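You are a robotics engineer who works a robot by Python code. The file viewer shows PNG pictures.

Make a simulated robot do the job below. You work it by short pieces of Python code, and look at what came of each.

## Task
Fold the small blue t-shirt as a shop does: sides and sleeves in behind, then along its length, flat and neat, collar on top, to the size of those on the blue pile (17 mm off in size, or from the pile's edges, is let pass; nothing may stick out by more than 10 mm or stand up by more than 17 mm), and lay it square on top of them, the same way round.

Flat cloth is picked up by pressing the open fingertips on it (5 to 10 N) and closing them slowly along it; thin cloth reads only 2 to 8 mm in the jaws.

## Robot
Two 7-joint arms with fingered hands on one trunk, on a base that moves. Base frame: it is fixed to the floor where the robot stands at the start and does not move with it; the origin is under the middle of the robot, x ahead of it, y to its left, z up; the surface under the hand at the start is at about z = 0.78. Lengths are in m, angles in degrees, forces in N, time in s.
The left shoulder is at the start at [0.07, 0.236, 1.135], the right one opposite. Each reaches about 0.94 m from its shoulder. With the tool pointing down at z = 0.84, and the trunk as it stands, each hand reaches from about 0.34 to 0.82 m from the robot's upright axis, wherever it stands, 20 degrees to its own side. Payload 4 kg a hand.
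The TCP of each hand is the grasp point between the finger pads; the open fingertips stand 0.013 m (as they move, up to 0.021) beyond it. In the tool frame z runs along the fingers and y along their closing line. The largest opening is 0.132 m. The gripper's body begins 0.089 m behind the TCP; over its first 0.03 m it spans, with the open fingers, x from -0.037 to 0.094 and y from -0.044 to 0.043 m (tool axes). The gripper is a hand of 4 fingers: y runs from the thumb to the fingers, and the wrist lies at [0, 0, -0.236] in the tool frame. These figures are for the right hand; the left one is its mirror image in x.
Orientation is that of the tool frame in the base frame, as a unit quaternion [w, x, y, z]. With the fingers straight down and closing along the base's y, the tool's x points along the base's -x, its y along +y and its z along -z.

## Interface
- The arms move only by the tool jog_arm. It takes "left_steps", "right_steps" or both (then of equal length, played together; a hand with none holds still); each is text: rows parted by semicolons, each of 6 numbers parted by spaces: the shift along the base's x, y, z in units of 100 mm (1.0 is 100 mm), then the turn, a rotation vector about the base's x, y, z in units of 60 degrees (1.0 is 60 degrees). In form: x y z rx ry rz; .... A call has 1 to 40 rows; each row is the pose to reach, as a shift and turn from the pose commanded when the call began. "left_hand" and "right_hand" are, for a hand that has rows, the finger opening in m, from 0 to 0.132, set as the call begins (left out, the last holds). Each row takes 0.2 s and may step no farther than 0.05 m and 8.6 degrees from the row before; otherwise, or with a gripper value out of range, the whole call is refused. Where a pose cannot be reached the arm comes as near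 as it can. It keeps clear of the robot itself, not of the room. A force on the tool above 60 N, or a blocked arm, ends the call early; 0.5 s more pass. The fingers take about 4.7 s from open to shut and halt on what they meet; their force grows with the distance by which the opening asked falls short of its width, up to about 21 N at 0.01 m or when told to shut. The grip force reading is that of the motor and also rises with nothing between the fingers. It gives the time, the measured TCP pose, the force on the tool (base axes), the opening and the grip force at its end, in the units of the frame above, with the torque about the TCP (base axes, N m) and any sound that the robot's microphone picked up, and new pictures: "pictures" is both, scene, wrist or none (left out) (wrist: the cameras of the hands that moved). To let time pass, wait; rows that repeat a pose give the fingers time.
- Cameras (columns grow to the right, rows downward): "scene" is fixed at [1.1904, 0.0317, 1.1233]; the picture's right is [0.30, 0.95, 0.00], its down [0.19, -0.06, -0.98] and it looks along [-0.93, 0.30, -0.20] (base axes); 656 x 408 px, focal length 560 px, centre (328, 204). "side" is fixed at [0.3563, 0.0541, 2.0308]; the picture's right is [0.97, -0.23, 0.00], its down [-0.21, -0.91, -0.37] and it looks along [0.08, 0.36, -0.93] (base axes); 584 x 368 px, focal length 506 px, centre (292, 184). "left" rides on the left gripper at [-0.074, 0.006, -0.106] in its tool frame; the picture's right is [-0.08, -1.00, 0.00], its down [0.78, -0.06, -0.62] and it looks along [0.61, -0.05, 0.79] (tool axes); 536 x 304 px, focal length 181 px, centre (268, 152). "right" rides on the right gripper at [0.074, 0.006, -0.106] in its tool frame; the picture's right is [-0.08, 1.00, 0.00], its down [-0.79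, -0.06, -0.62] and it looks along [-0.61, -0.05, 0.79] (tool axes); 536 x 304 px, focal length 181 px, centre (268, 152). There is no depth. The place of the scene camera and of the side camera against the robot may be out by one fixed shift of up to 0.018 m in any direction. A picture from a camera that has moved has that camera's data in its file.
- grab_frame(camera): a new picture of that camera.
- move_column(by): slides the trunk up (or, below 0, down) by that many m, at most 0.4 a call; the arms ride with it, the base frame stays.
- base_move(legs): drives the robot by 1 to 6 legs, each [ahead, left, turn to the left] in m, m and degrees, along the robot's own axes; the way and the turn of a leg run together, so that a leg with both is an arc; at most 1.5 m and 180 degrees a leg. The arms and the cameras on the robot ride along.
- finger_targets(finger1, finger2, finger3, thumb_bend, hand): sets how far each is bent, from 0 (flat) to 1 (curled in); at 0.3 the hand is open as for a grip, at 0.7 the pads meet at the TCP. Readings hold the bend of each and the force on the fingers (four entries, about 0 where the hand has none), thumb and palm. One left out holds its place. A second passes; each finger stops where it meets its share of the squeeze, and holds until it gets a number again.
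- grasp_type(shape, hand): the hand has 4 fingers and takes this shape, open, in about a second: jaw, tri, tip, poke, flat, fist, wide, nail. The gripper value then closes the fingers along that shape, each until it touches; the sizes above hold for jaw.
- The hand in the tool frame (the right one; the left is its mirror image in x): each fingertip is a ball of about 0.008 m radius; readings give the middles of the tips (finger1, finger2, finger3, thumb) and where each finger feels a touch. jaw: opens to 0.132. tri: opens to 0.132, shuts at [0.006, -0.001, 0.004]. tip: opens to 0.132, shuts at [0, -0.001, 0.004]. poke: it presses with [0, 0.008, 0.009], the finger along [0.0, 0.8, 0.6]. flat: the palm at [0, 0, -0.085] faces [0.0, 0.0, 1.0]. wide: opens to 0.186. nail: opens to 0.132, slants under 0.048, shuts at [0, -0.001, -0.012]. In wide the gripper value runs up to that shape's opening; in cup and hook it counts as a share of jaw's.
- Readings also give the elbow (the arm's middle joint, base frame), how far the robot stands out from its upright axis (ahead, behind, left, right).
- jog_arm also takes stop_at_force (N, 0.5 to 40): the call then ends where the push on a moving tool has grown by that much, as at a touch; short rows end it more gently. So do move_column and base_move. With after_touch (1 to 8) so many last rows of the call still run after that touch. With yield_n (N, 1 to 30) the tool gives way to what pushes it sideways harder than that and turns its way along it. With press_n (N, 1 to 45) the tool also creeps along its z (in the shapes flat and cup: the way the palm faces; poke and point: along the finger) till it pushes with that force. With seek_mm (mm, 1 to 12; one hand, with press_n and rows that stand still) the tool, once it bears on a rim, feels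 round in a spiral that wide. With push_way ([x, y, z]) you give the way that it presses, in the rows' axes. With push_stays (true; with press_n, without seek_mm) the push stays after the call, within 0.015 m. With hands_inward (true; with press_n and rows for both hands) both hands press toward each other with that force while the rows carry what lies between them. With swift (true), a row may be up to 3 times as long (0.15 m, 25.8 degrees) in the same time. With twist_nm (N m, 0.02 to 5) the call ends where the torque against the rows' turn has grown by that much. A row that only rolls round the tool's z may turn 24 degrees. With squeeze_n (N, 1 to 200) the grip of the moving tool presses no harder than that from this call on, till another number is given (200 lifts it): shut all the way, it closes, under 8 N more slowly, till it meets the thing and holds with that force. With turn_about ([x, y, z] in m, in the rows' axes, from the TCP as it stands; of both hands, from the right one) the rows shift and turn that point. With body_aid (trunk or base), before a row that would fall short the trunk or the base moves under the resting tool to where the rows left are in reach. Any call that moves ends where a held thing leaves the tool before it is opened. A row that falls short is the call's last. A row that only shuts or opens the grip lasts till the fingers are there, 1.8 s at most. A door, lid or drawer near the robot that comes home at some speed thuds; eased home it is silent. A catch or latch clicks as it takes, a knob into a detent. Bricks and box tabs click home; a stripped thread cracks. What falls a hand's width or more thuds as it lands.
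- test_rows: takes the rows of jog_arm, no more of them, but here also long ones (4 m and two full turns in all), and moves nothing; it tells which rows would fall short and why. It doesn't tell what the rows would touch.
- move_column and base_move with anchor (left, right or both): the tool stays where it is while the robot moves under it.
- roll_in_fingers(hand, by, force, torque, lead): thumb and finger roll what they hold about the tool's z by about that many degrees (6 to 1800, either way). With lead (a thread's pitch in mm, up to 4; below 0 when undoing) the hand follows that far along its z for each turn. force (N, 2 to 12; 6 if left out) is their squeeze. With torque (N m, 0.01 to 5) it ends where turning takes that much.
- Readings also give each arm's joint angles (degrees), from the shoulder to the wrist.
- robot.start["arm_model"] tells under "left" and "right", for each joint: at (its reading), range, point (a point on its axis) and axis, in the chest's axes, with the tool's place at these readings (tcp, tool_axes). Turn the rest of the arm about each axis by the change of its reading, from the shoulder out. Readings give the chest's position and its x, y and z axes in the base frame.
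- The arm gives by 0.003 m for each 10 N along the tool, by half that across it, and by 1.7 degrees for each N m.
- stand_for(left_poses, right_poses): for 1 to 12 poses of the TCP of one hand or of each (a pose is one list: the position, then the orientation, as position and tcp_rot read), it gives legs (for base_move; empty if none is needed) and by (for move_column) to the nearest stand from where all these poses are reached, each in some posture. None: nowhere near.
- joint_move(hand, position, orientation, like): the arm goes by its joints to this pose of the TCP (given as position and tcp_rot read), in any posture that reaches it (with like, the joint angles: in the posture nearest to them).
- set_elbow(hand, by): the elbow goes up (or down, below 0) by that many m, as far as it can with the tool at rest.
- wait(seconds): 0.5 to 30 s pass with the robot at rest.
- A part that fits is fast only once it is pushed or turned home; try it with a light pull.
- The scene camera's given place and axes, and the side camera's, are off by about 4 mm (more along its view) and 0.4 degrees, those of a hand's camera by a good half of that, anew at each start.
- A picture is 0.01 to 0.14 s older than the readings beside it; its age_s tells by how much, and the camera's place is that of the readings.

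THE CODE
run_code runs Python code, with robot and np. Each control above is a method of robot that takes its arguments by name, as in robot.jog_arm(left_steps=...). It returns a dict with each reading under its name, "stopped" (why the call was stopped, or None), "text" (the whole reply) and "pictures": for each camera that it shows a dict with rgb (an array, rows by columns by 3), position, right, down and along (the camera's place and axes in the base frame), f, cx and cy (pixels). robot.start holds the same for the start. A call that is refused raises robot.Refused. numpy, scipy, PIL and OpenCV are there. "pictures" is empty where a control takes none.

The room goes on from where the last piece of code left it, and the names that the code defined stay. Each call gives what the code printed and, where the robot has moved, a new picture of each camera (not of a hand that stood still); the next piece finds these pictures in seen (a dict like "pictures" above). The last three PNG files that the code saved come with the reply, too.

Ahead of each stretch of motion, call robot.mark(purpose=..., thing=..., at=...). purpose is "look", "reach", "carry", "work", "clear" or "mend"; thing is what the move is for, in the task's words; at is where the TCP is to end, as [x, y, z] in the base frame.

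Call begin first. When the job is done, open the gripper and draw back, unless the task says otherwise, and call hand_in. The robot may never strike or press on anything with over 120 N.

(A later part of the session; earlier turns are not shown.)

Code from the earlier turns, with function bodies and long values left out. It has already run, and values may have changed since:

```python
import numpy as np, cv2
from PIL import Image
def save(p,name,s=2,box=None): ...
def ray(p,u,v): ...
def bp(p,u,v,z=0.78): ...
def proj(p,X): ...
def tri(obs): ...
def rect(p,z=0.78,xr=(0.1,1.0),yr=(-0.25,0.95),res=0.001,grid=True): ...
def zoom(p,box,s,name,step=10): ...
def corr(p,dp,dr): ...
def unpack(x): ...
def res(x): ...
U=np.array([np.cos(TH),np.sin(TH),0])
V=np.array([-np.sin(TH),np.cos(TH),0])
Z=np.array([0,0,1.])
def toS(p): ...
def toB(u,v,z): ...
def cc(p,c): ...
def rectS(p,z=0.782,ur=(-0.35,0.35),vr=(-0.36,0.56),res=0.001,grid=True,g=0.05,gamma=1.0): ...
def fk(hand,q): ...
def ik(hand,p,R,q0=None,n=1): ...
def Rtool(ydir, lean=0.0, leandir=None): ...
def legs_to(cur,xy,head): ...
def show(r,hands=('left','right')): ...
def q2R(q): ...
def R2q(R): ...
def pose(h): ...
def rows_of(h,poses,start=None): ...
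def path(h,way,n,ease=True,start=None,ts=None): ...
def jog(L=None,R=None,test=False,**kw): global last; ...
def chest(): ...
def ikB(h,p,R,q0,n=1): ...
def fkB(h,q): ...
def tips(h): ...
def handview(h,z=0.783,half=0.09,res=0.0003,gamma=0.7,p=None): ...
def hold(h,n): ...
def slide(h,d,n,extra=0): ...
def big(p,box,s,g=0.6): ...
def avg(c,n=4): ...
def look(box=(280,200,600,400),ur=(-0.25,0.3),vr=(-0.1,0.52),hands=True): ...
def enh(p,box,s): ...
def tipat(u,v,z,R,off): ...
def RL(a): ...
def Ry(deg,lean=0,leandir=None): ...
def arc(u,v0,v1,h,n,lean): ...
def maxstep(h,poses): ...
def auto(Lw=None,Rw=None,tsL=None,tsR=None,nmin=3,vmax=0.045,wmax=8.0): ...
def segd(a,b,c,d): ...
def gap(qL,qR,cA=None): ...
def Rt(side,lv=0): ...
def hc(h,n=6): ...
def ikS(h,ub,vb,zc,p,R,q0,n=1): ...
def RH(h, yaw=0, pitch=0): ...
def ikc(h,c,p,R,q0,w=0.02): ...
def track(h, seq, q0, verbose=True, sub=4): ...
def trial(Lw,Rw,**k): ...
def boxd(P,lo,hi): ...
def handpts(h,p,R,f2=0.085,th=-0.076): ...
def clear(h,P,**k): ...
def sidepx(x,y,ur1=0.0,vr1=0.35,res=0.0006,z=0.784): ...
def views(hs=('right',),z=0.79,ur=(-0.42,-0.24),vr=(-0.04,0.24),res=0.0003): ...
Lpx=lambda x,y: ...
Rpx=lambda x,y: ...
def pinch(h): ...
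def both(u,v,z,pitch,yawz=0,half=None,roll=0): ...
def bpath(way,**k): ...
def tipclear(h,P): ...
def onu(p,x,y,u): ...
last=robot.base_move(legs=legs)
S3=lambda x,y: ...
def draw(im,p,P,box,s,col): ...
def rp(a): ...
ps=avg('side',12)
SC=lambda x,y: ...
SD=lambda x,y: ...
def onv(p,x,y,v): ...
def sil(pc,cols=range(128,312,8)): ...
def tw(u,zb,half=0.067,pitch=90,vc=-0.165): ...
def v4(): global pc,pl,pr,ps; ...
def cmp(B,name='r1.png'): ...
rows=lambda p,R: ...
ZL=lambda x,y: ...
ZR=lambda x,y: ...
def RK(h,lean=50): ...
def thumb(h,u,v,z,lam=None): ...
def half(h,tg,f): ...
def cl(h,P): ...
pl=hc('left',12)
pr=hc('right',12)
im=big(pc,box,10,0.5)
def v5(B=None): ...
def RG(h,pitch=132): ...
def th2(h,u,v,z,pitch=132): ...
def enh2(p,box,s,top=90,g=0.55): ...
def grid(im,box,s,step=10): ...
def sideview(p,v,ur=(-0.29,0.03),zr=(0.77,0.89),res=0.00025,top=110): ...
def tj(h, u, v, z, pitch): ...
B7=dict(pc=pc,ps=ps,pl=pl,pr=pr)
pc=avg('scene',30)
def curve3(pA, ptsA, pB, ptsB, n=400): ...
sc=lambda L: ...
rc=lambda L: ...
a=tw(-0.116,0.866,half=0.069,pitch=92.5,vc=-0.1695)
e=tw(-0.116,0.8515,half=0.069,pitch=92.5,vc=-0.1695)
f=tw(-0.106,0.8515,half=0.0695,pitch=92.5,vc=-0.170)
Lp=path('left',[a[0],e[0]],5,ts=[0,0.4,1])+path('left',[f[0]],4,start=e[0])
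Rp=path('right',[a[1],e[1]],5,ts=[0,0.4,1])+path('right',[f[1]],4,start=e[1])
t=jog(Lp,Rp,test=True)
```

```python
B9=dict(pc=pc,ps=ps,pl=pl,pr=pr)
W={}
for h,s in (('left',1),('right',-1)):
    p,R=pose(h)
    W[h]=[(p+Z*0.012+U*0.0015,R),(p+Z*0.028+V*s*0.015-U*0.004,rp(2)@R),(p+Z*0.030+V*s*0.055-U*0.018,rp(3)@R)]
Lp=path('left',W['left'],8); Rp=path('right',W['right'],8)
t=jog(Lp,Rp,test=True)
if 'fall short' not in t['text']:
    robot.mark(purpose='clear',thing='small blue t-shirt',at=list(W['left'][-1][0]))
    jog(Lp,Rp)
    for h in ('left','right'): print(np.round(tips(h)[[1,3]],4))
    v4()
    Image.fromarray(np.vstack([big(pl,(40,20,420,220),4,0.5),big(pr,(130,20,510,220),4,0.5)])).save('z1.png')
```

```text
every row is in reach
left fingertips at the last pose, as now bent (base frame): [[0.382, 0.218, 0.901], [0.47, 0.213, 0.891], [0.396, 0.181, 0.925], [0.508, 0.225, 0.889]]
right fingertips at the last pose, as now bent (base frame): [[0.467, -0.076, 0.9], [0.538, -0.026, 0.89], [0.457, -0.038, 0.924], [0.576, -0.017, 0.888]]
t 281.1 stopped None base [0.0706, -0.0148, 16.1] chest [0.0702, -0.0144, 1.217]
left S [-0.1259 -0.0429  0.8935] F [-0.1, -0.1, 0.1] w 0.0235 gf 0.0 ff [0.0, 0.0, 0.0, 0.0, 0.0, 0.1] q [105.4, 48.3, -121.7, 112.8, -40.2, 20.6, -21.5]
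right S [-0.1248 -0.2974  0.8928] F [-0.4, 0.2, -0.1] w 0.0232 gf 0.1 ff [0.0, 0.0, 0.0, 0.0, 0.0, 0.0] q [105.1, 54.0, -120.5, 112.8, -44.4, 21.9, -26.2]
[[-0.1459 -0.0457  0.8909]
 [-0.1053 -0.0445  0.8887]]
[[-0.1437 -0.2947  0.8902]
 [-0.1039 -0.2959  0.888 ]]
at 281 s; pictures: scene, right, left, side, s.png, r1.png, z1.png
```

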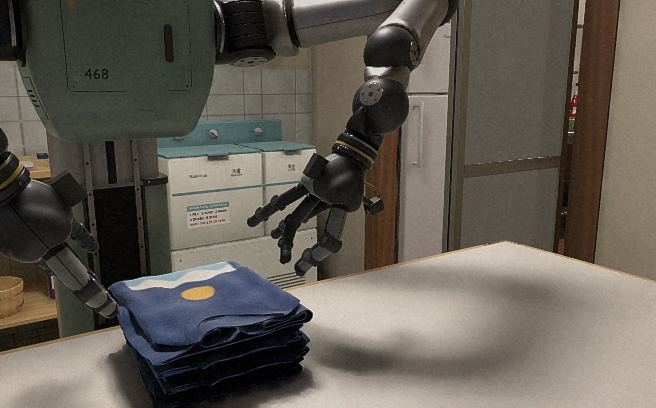

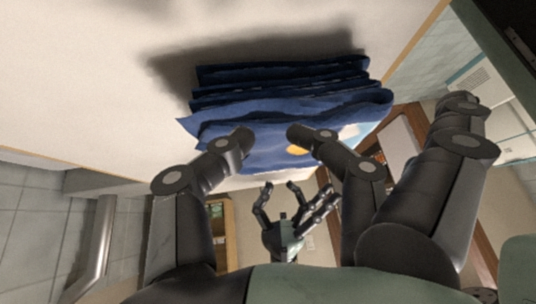

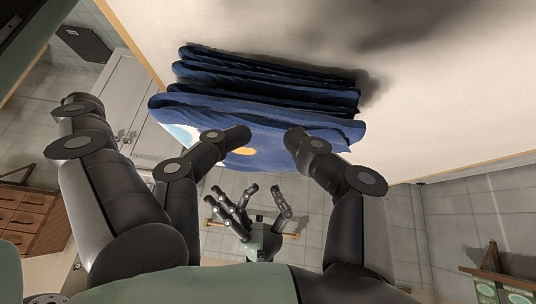

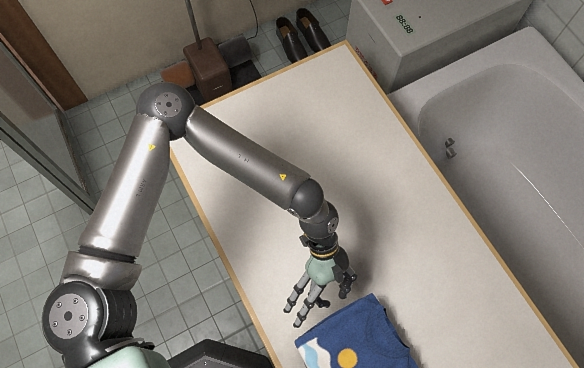

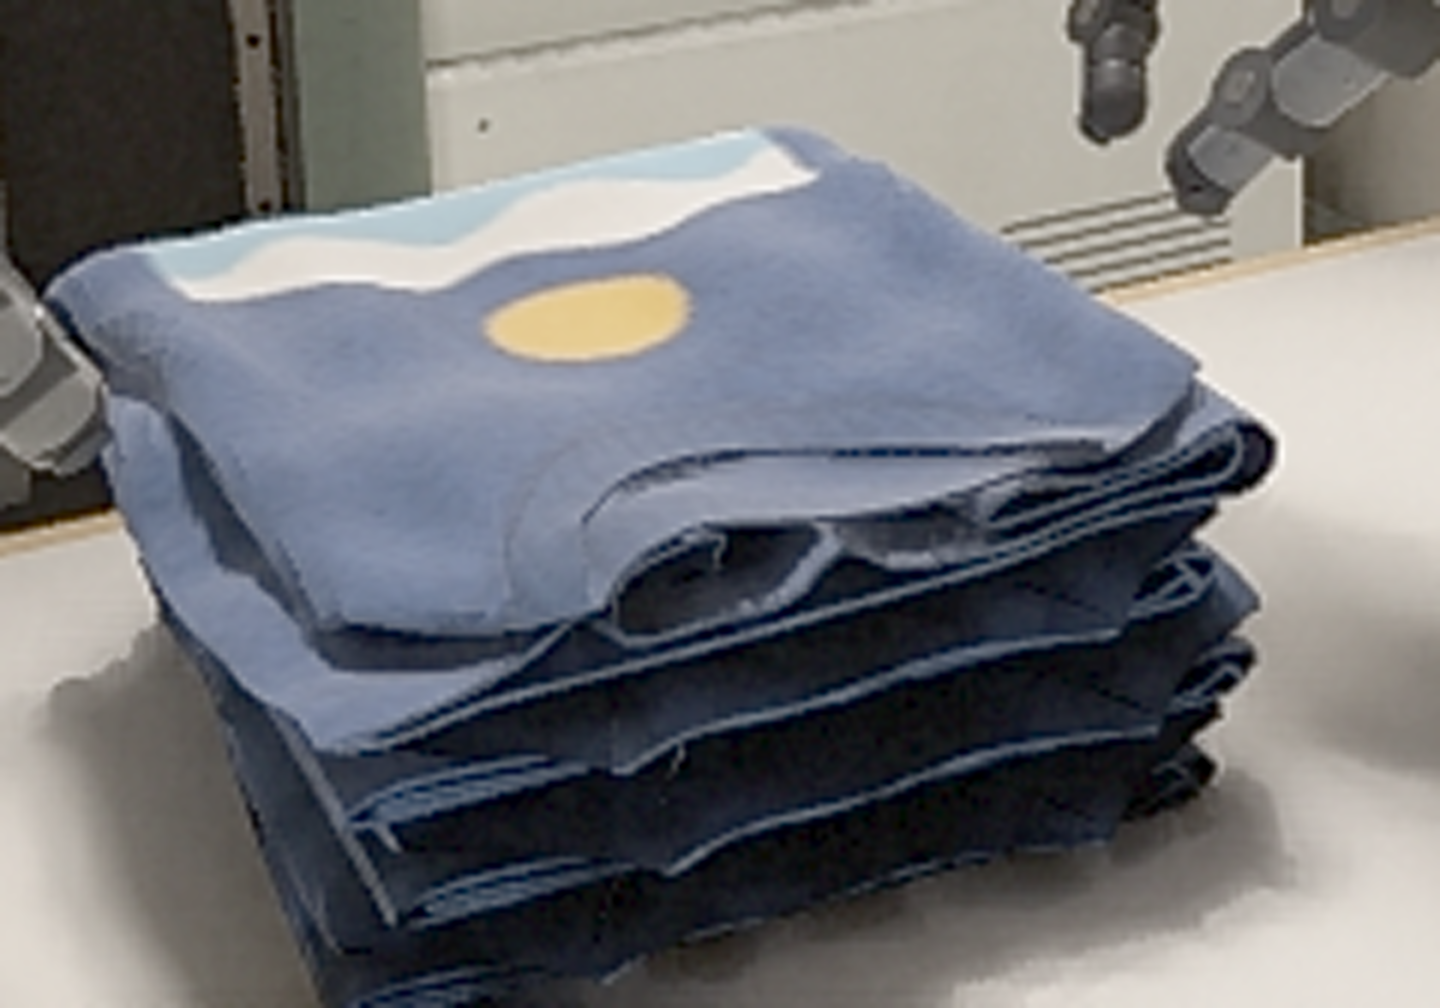

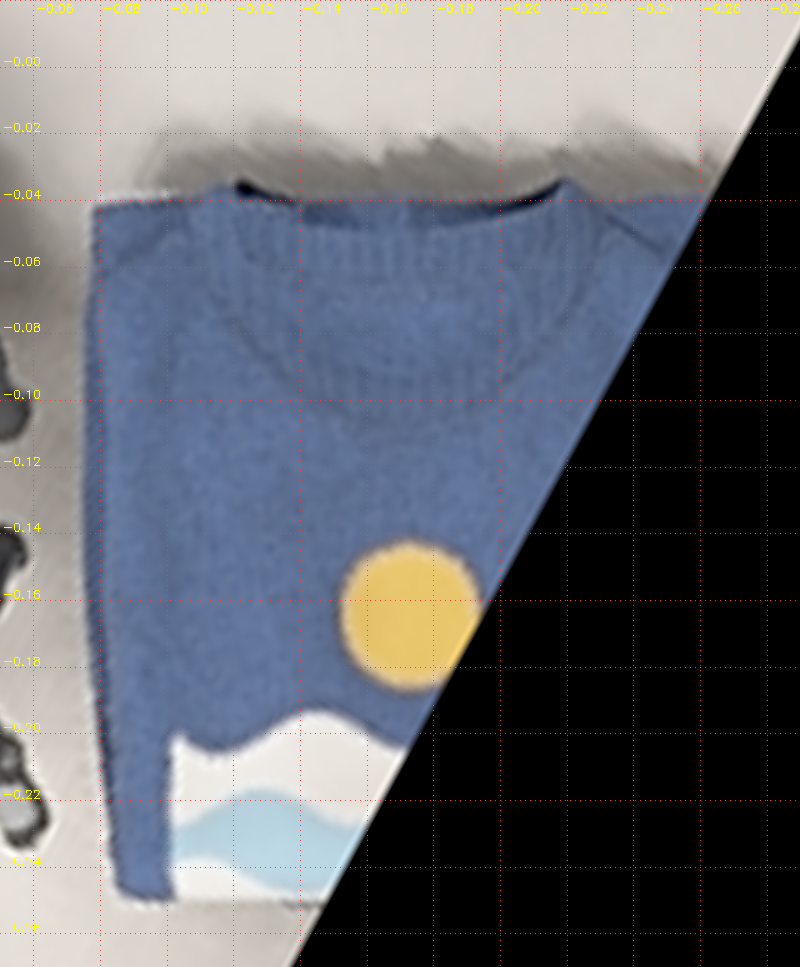

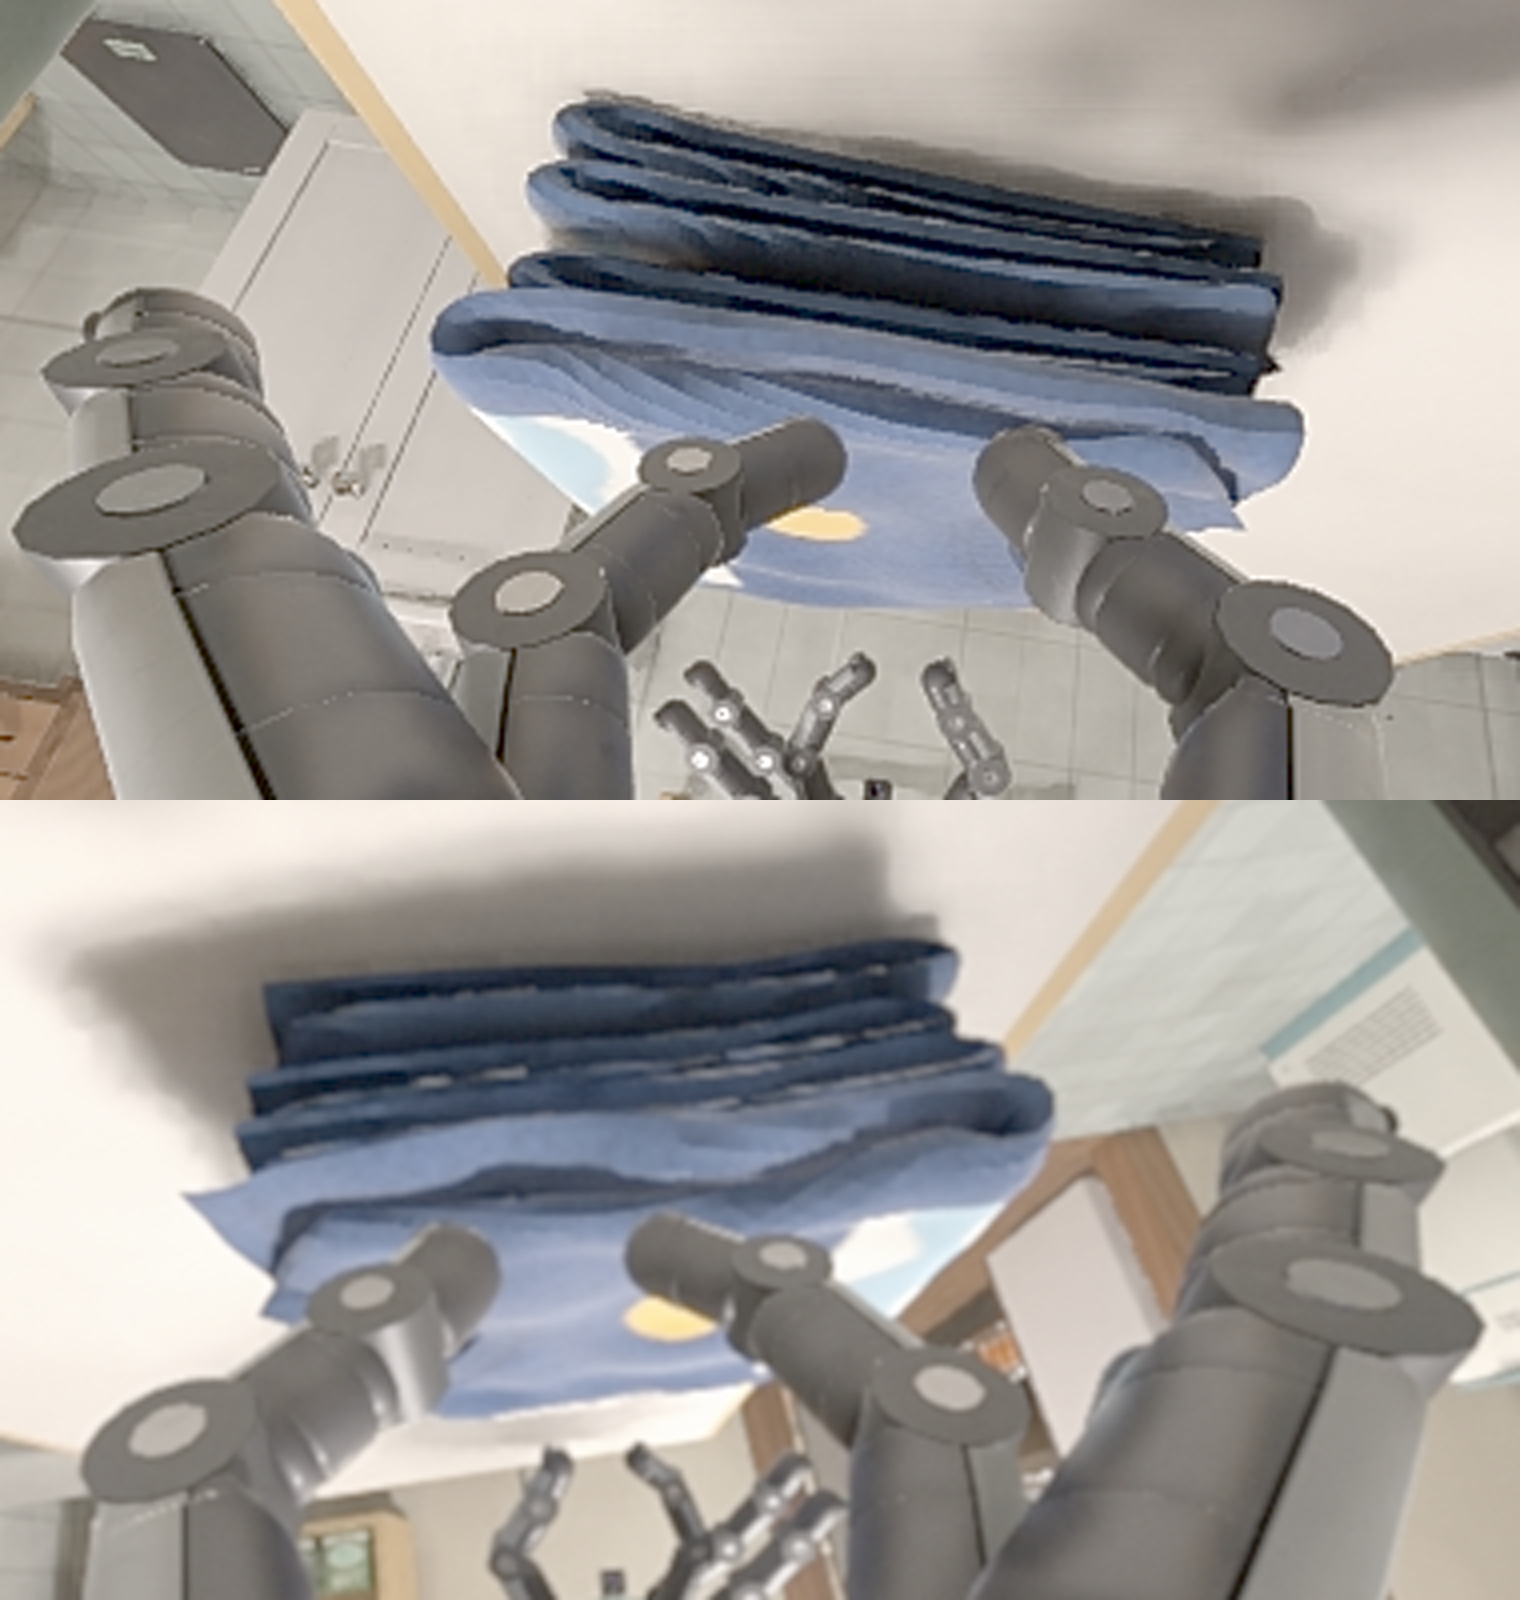

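```python
pc=avg('scene',30); pr=hc('right',12); pl=hc('left',12)
for x,y in ((100,252),(200,225),(300,208),(450,178),(600,152),(700,135),(770,124),(830,140)):
    print('ridge',x,[onu(*SC(x,y),u).round(4)[1:] for u in (-0.24,-0.232,-0.22)])
def sidept(u,v,z=0.865): return (ps,*proj(ps,toB(u,v,z)))
for nm,a,b in (('sun',SC(588,317),sidept(-0.1645,-0.1733)),('wave top L',SC(620,178),sidept(-0.2175,-0.127)),('print corner L',SC(818,178),sidept(-0.2005,-0.1025)),('front neck',SC(760,452),sidept(-0.09,-0.168)),('back neck',SC(820,515),sidept(-0.0485,-0.168))):
    X,e=tri([a,b]); print(nm,toS(X).round(4),e)
Image.fromarray(big(pc,(100,270,180,390),10,0.5)).save('s.png')
Image.fromarray(big(pr,(165,45,405,145),6,0.5)).save('z1.png')
Image.fromarray(big(pl,(135,35,375,165),6,0.5)).save('z2.png')
```

```text
ridge 100 [array([-0.2536,  0.8686]), array([-0.2553,  0.8713]), array([-0.2578,  0.8754])]
ridge 200 [array([-0.2321,  0.8706]), array([-0.234 ,  0.8733]), array([-0.2369,  0.8773])]
ridge 300 [array([-0.21  ,  0.8703]), array([-0.2121,  0.873 ]), array([-0.2154,  0.8771])]
ridge 450 [array([-0.1755,  0.871 ]), array([-0.178 ,  0.8737]), array([-0.1818,  0.8777])]
ridge 600 [array([-0.1392,  0.8707]), array([-0.1422,  0.8734]), array([-0.1466,  0.8775])]
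ridge 700 [array([-0.1141,  0.8705]), array([-0.1173,  0.8732]), array([-0.1221,  0.8772])]
ridge 770 [array([-0.0959,  0.87  ]), array([-0.0993,  0.8727]), array([-0.1044,  0.8768])]
ridge 830 [array([-0.0803,  0.8632]), array([-0.0839,  0.8659]), array([-0.0892,  0.8701])]
sun [-0.1637 -0.1726  0.8604] [array([-0.7,  0.1]), array([-0.1, -0.4])]
wave top L [-0.2203 -0.1341  0.8698] [array([ 5.4, -0.6]), array([0.6, 3.5])]
print corner L [-0.2005 -0.1021  0.8682] [array([-0.5,  0.1]), array([-0. , -0.3])]
front neck [-0.0877 -0.1669  0.855 ] [array([-1.1,  0.2]), array([-0.1, -0.6])]
back neck [-0.0475 -0.1694  0.8577] [array([ 1.3, -0.2]), array([0.1, 0.7])]
at 281 s; pictures: s.png, z1.png, z2.png
```

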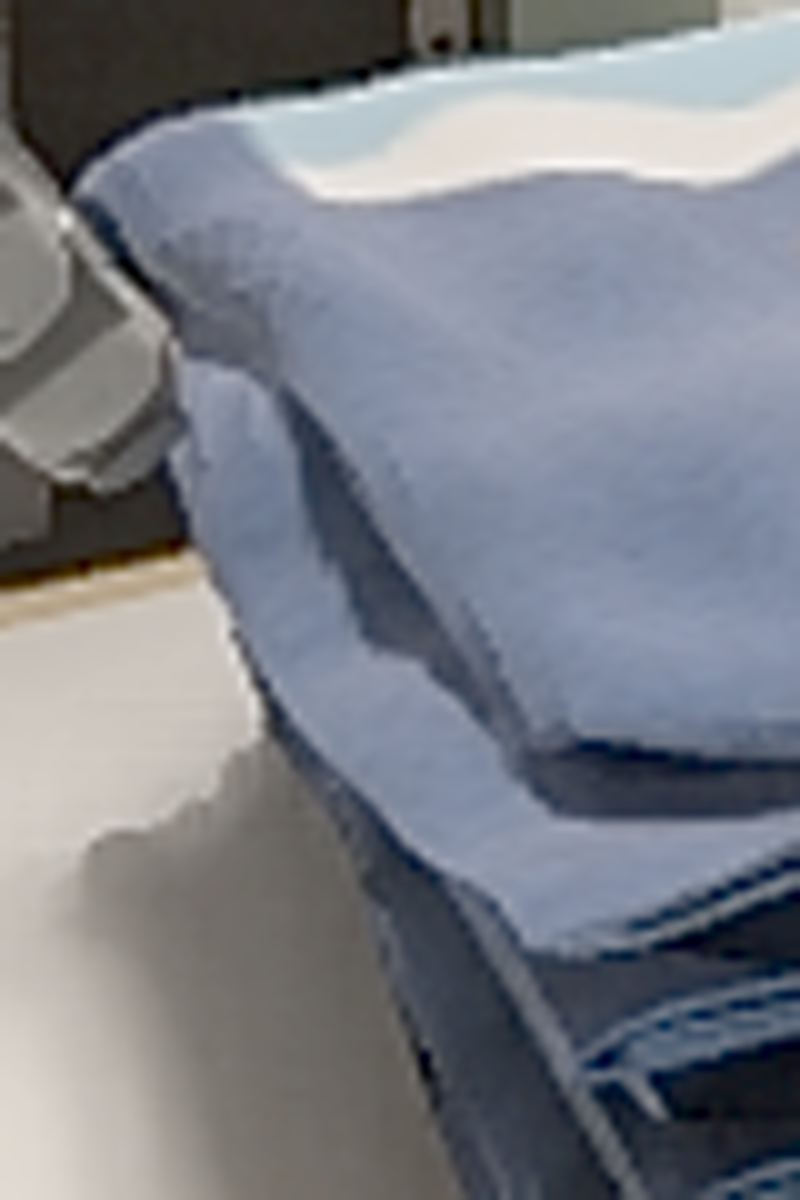

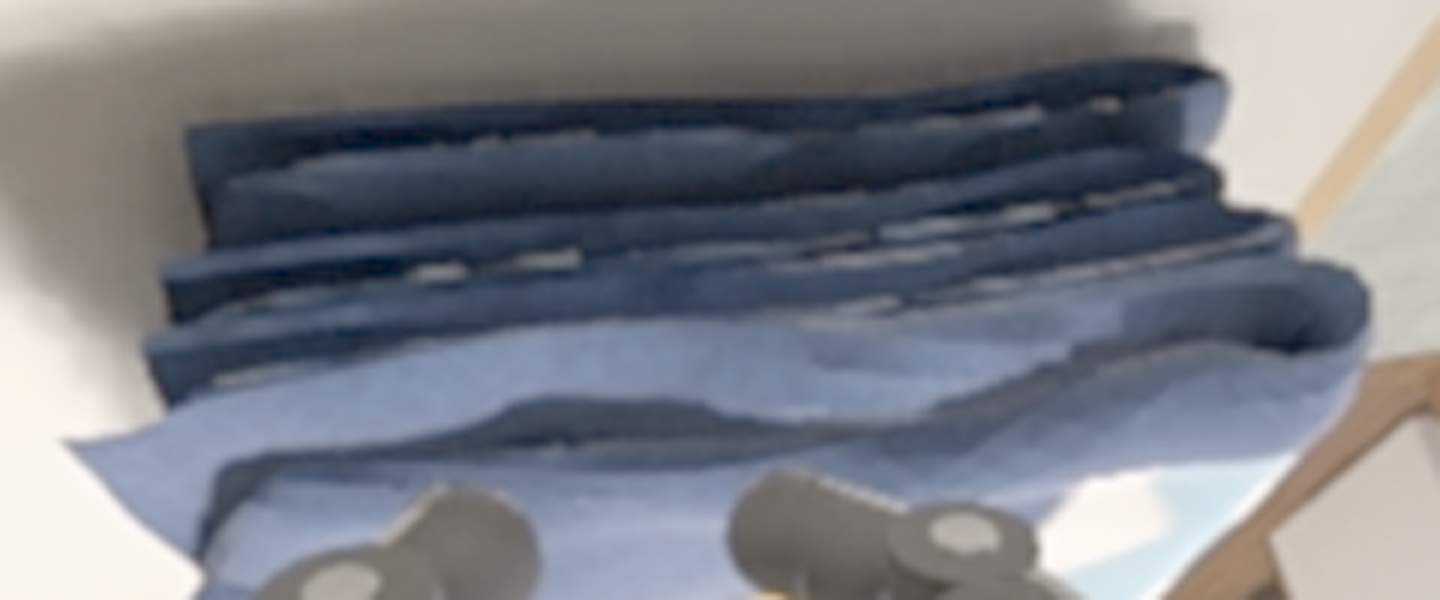

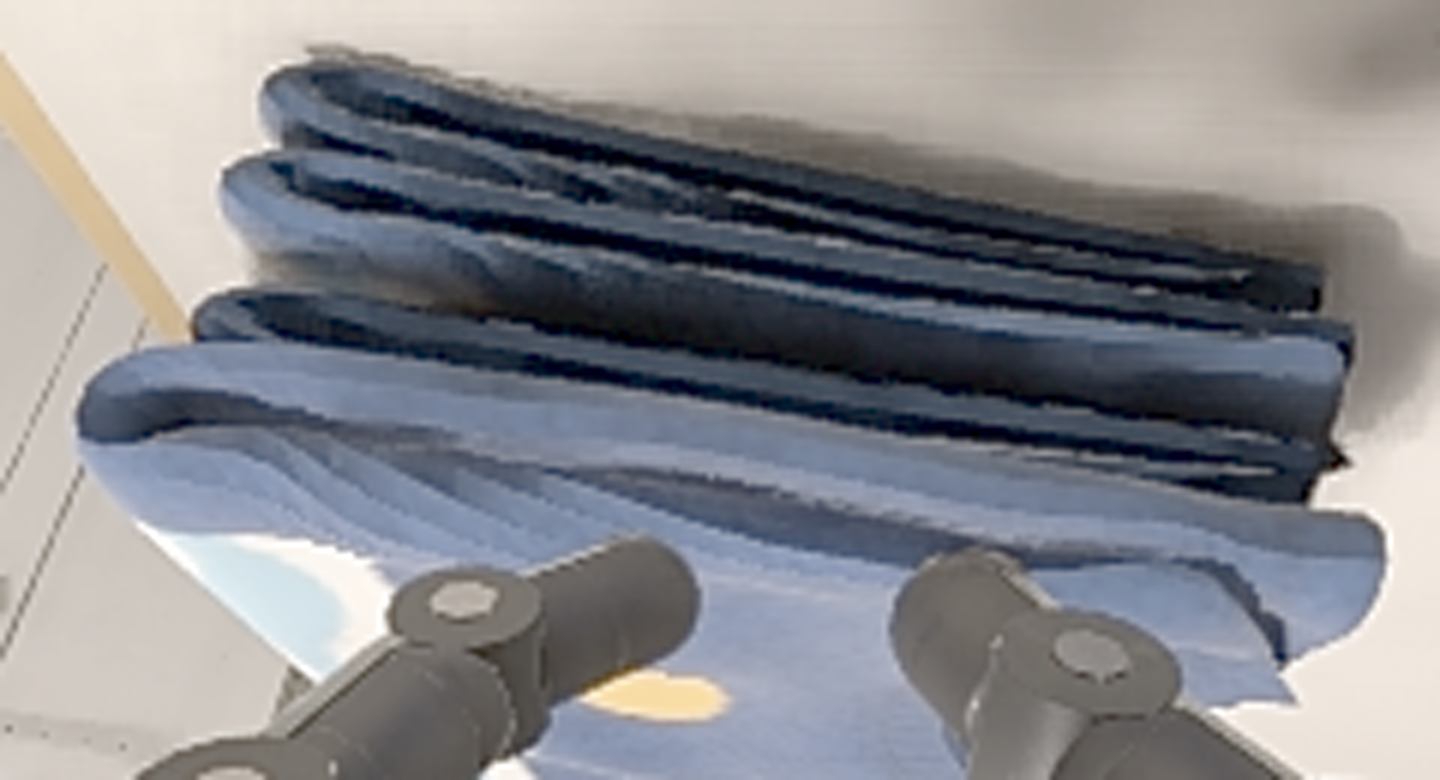

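```python
rc=lambda L:[(165+x/6,45+y/6) for x,y in L]
print(curve3(pc,sc([(170,460),(185,520),(230,610),(275,690),(330,760),(420,850),(480,890),(540,950)]),pr,rc([(65,442),(170,415),(300,375),(450,340),(600,320),(780,317)]),120))
print(curve3(pc,sc([(75,200),(110,200),(160,270),(240,330),(300,400),(380,520),(450,620),(500,700),(540,750)]),pr,rc([(1360,345),(1220,343),(1050,385),(900,435),(750,462),(600,462),(450,462),(300,468),(260,485)]),120))
X,e=tri([(pc,100+578/10,270+1075/10),(pr,165+145/6,45+345/6)]); print('pile corner',toS(X).round(4),e)
X,e=tri([(pc,100+540/10,270+950/10),(pr,165+63/6,45+442/6)]); print('hem corner',toS(X).round(4),e)
# the pile as seen at the start from above
print([k for k in robot.start['pictures']])
p0=cc(dict(robot.start['pictures']['side']),'side')
Image.fromarray(np.hstack([rectS(p0,z=0.84,res=0.0003,ur=(-0.27,0.0),vr=(-0.28,-0.06),g=0.02,gamma=0.6),rectS(ps,z=0.85,res=0.0003,ur=(-0.27,0.0),vr=(-0.28,-0.06),g=0.02,gamma=0.6)])).save('r1.png')
```

```text
[[-0.0369 -0.2673  0.8429  0.9   ]
 [-0.0533 -0.2663  0.8399  0.1   ]
 [-0.075  -0.2668  0.8364  0.    ]
 [-0.1002 -0.269   0.8358  0.    ]
 [-0.1245 -0.2714  0.8383  0.2   ]
 [-0.1523 -0.2715  0.8427  0.    ]]
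[[-0.2401 -0.2658  0.86    0.    ]
 [-0.2261 -0.2557  0.85    0.1   ]
 [-0.1971 -0.2549  0.8525  0.1   ]
 [-0.1694 -0.2595  0.8601  0.2   ]
 [-0.1448 -0.2599  0.8609  0.1   ]
 [-0.1211 -0.2588  0.8562  0.1   ]
 [-0.0964 -0.2571  0.851   0.    ]
 [-0.0712 -0.2567  0.848   1.1   ]
 [-0.065  -0.2584  0.851   1.    ]]
pile corner [-0.047  -0.2618  0.8226] [array([-0.2,  0.5]), array([0.2, 0.4])]
hem corner [-0.0366 -0.2674  0.843 ] [array([-0.2,  0.4]), array([0.2, 0.3])]
['scene', 'right', 'left', 'side']
at 281 s; pictures: r1.png
```

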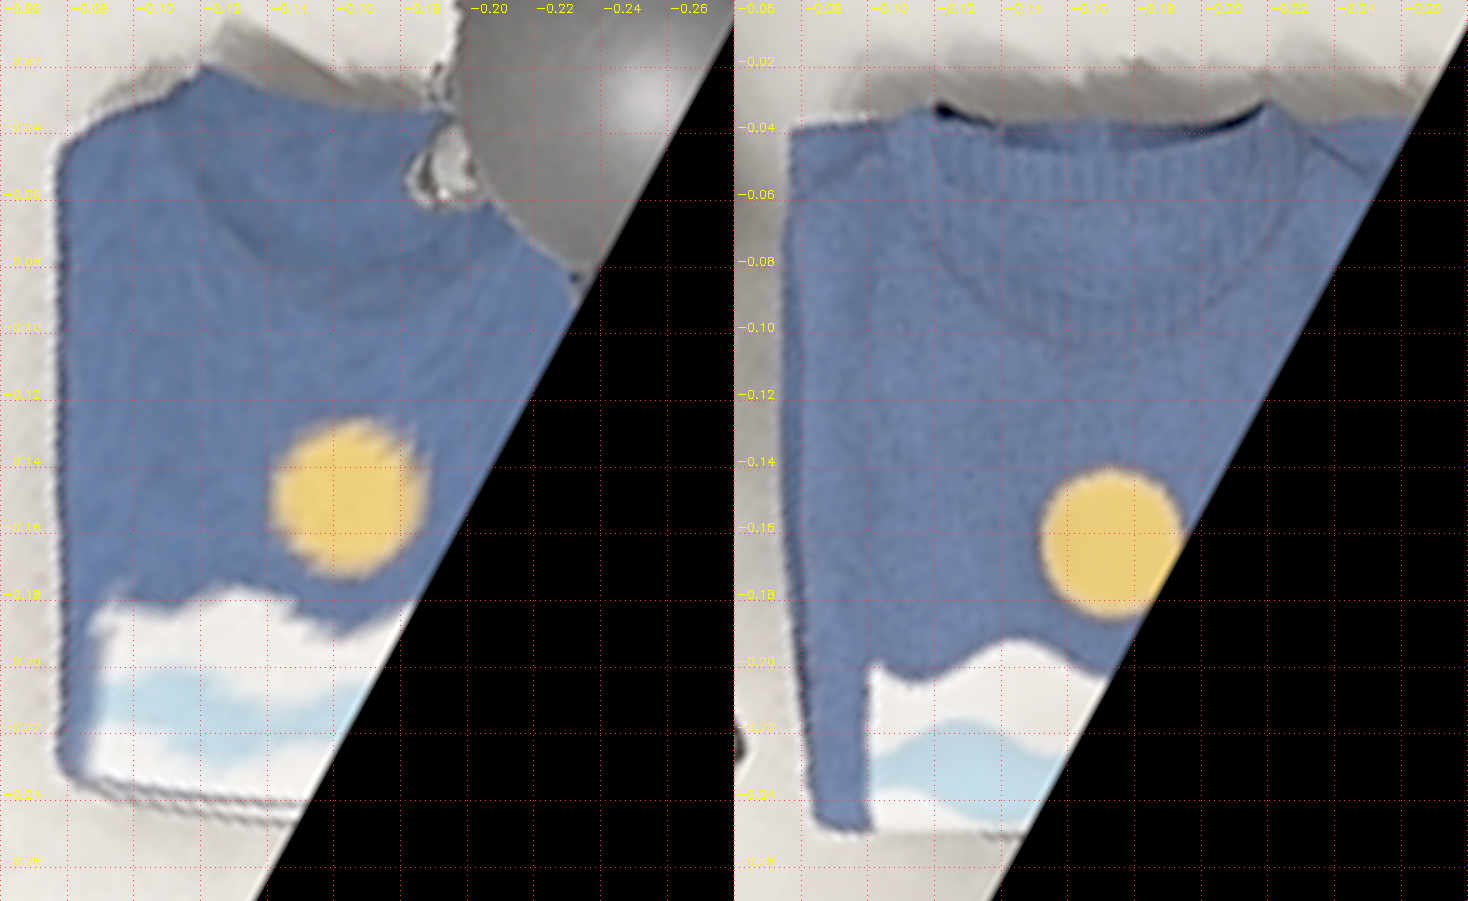

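```python
B10=dict(pc=pc,ps=ps,pl=pl,pr=pr)
TI=52; RT=RH('right',TI,90); OP=0.057
def sp(v,z,u=-0.1025,R=None):
    R=RT if R is None else R
    return (toB(u,v,z)-R@np.array([0,0,0.0048]),R)
e=sp(-0.288,0.8275); m=sp(-0.300,0.855,u=-0.108,R=RH('right',46,91.5))
Rp=path('right',[m,e],9)
t=jog(None,Rp,test=True)
for p,R in Rp[::2]:
    print([toS(p+R@np.array(q)).round(3).tolist() for q in ([0.023,0.102,-0.012],[-0.023,0.102,-0.012],[0.094,0,-0.089],[0.074,0.006,-0.106])])
if 'fall short' not in t['text']:
    robot.mark(purpose='reach',thing='small blue t-shirt',at=list(e[0]))
    jog(None,Rp,right_hand=OP)
    print(np.round(tips('right'),4))
    pc=avg('scene',20); pr=hc('right',8)
    Image.fromarray(big(pc,(60,260,200,408),8,0.5)).save('s.png')
    Image.fromarray(big(pr,(60,40,536,220),3,0.5)).save('z1.png')
```

```text
every row is in reach
right fingertips at the last pose, as now bent (base frame): [[0.485, -0.062, 0.819], [0.559, -0.013, 0.827], [0.477, -0.035, 0.855], [0.597, -0.004, 0.828]]
[[-0.224, -0.325, 0.896], [-0.222, -0.287, 0.921], [-0.119, -0.426, 0.911], [-0.123, -0.419, 0.937]]
[[-0.216, -0.327, 0.88], [-0.215, -0.292, 0.908], [-0.113, -0.43, 0.889], [-0.117, -0.425, 0.915]]
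[[-0.211, -0.328, 0.857], [-0.21, -0.296, 0.89], [-0.108, -0.433, 0.858], [-0.114, -0.431, 0.885]]
[[-0.207, -0.323, 0.835], [-0.207, -0.293, 0.87], [-0.105, -0.428, 0.83], [-0.111, -0.428, 0.857]]
[[-0.205, -0.315, 0.82], [-0.204, -0.287, 0.856], [-0.102, -0.42, 0.811], [-0.109, -0.421, 0.837]]
t 283.4 stopped None base [0.0707, -0.0148, 16.1] chest [0.0704, -0.0146, 1.217]
left S [-0.1255 -0.043   0.8935] F [-0.1, 0.1, 0.1] w 0.0235 gf 0.1 ff [0.1, 0.2, 0.0, 0.0, 0.1, 0.0] q [105.4, 48.2, -121.7, 112.8, -40.3, 20.6, -21.5]
right S [-0.1021 -0.292   0.8298] F [0.0, 0.1, -0.2] w 0.0567 gf 0.1 ff [0.0, 0.1, 0.0, 0.0, 0.1, 0.0] q [86.6, 58.8, -119.8, 102.6, -20.6, 28.5, -40.0]
[[-0.2046 -0.3149  0.8188]
 [-0.1384 -0.2882  0.8266]
 [-0.205  -0.2864  0.8551]
 [-0.0641 -0.2899  0.8277]]
at 283 s; pictures: scene, right, side, s.png, z1.png
```

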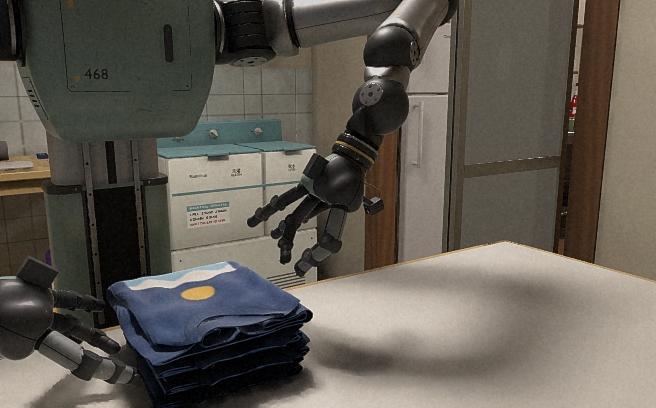

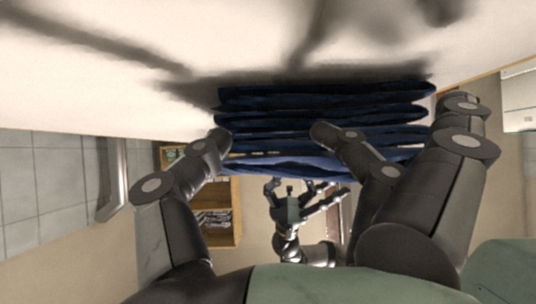

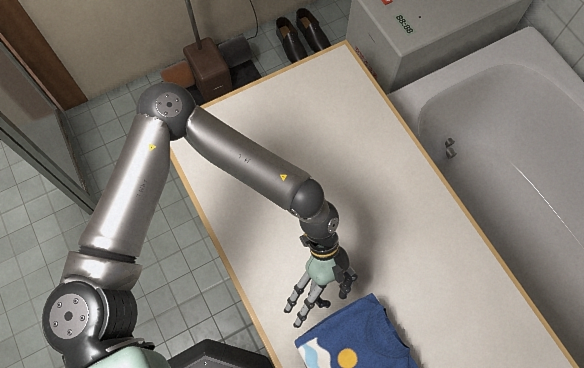

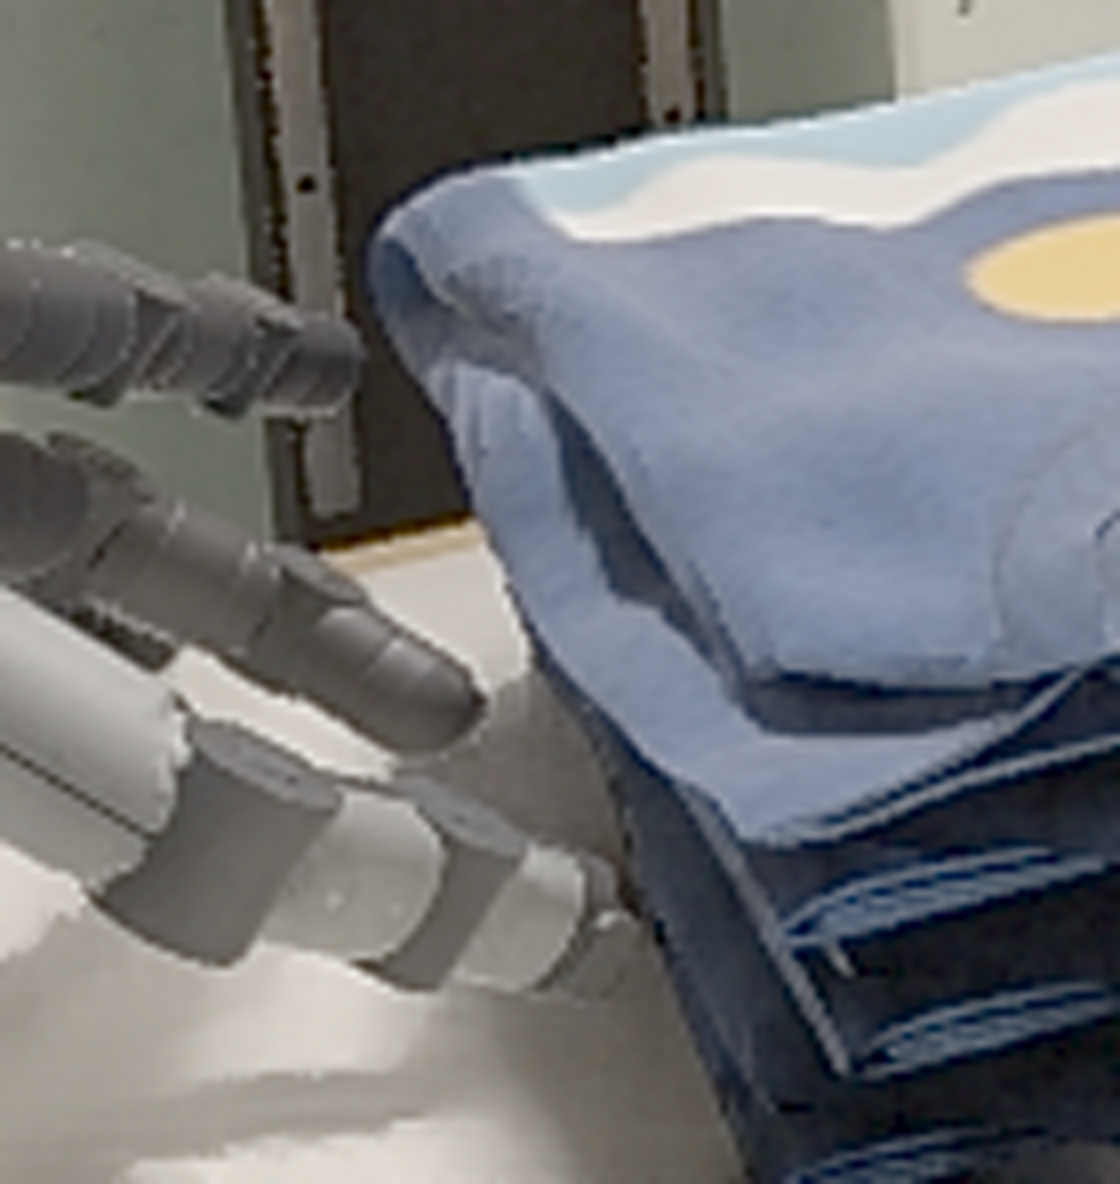

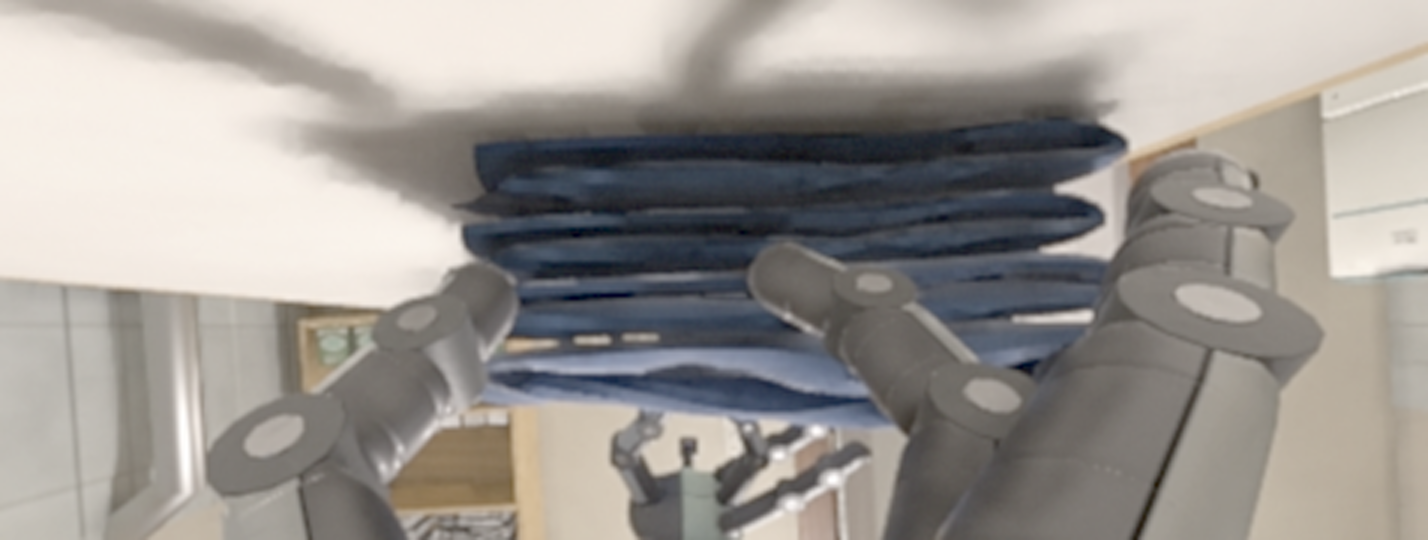

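```python
Image.fromarray(sideview(pr,-0.267,ur=(-0.27,-0.01),zr=(0.79,0.885),res=0.0002,top=130)).save('z1.png')
im=big(pc,(60,260,200,408),8,0.5).copy()
for t in tips('right'):
    q=proj(pc,toB(*t)); r=0.0095*560/np.linalg.norm(toB(*t)-np.array(pc['position']))
    cv2.circle(im,(int((q[0]-60)*8),int((q[1]-260)*8)),int(r*8),(255,0,0),1)
for v,z,c in ((-0.262,0.84,(255,255,0)),(-0.262,0.8226,(0,255,0))):
    pts=np.array([(proj(pc,toB(u,v,z))-[60,260])*8 for u in np.linspace(-0.24,-0.04,11)]).astype(int)
    for p_ in pts: cv2.circle(im,tuple(int(a) for a in p_),3,c,-1)
Image.fromarray(im).save('s.png')
```

```text
Traceback (most recent call last):
  File "code139", line 1, in <module>
    Image.fromarray(sideview(pr,-0.267,ur=(-0.27,-0.01),zr=(0.79,0.885),res=0.0002,top=130)).save('z1.png')
                    ~~~~~~~~^^^^^^^^^^^^^^^^^^^^^^^^^^^^^^^^^^^^^^^^^^^^^^^^^^^^^^^^^^^^^^^
  File "code119", line 22, in sideview
    r=int((zr[1]-z)/res); im[r,::6]=(255,60,60); cv2.putText(im,'%.2f'%z,(1,r-1),0,0.35,(255,0,0),1)
                          ~~^^^^^^^
IndexError: index 524 is out of bounds for axis 0 with size 475
at 283 s; pictures: none, as the robot has not moved
```

```python
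Image.fromarray(sideview(pr,-0.267,ur=(-0.27,-0.01),zr=(0.775,0.885),res=0.0002,top=130)).save('z1.png')
im=big(pc,(60,260,200,408),8,0.5).copy()
for t in tips('right'):
    q=proj(pc,toB(*t)); r=0.0095*560/np.linalg.norm(toB(*t)-np.array(pc['position']))
    cv2.circle(im,(int((q[0]-60)*8),int((q[1]-260)*8)),int(r*8),(255,0,0),1)
for v,z,c in ((-0.262,0.84,(255,255,0)),(-0.262,0.8226,(0,255,0))):
    pts=np.array([(proj(pc,toB(u,v,z))-[60,260])*8 for u in np.linspace(-0.24,-0.04,11)]).astype(int)
    for p_ in pts: cv2.circle(im,tuple(int(a) for a in p_),3,c,-1)
Image.fromarray(im).save('s.png')
```

```text
at 283 s; pictures: z1.png, s.png
```

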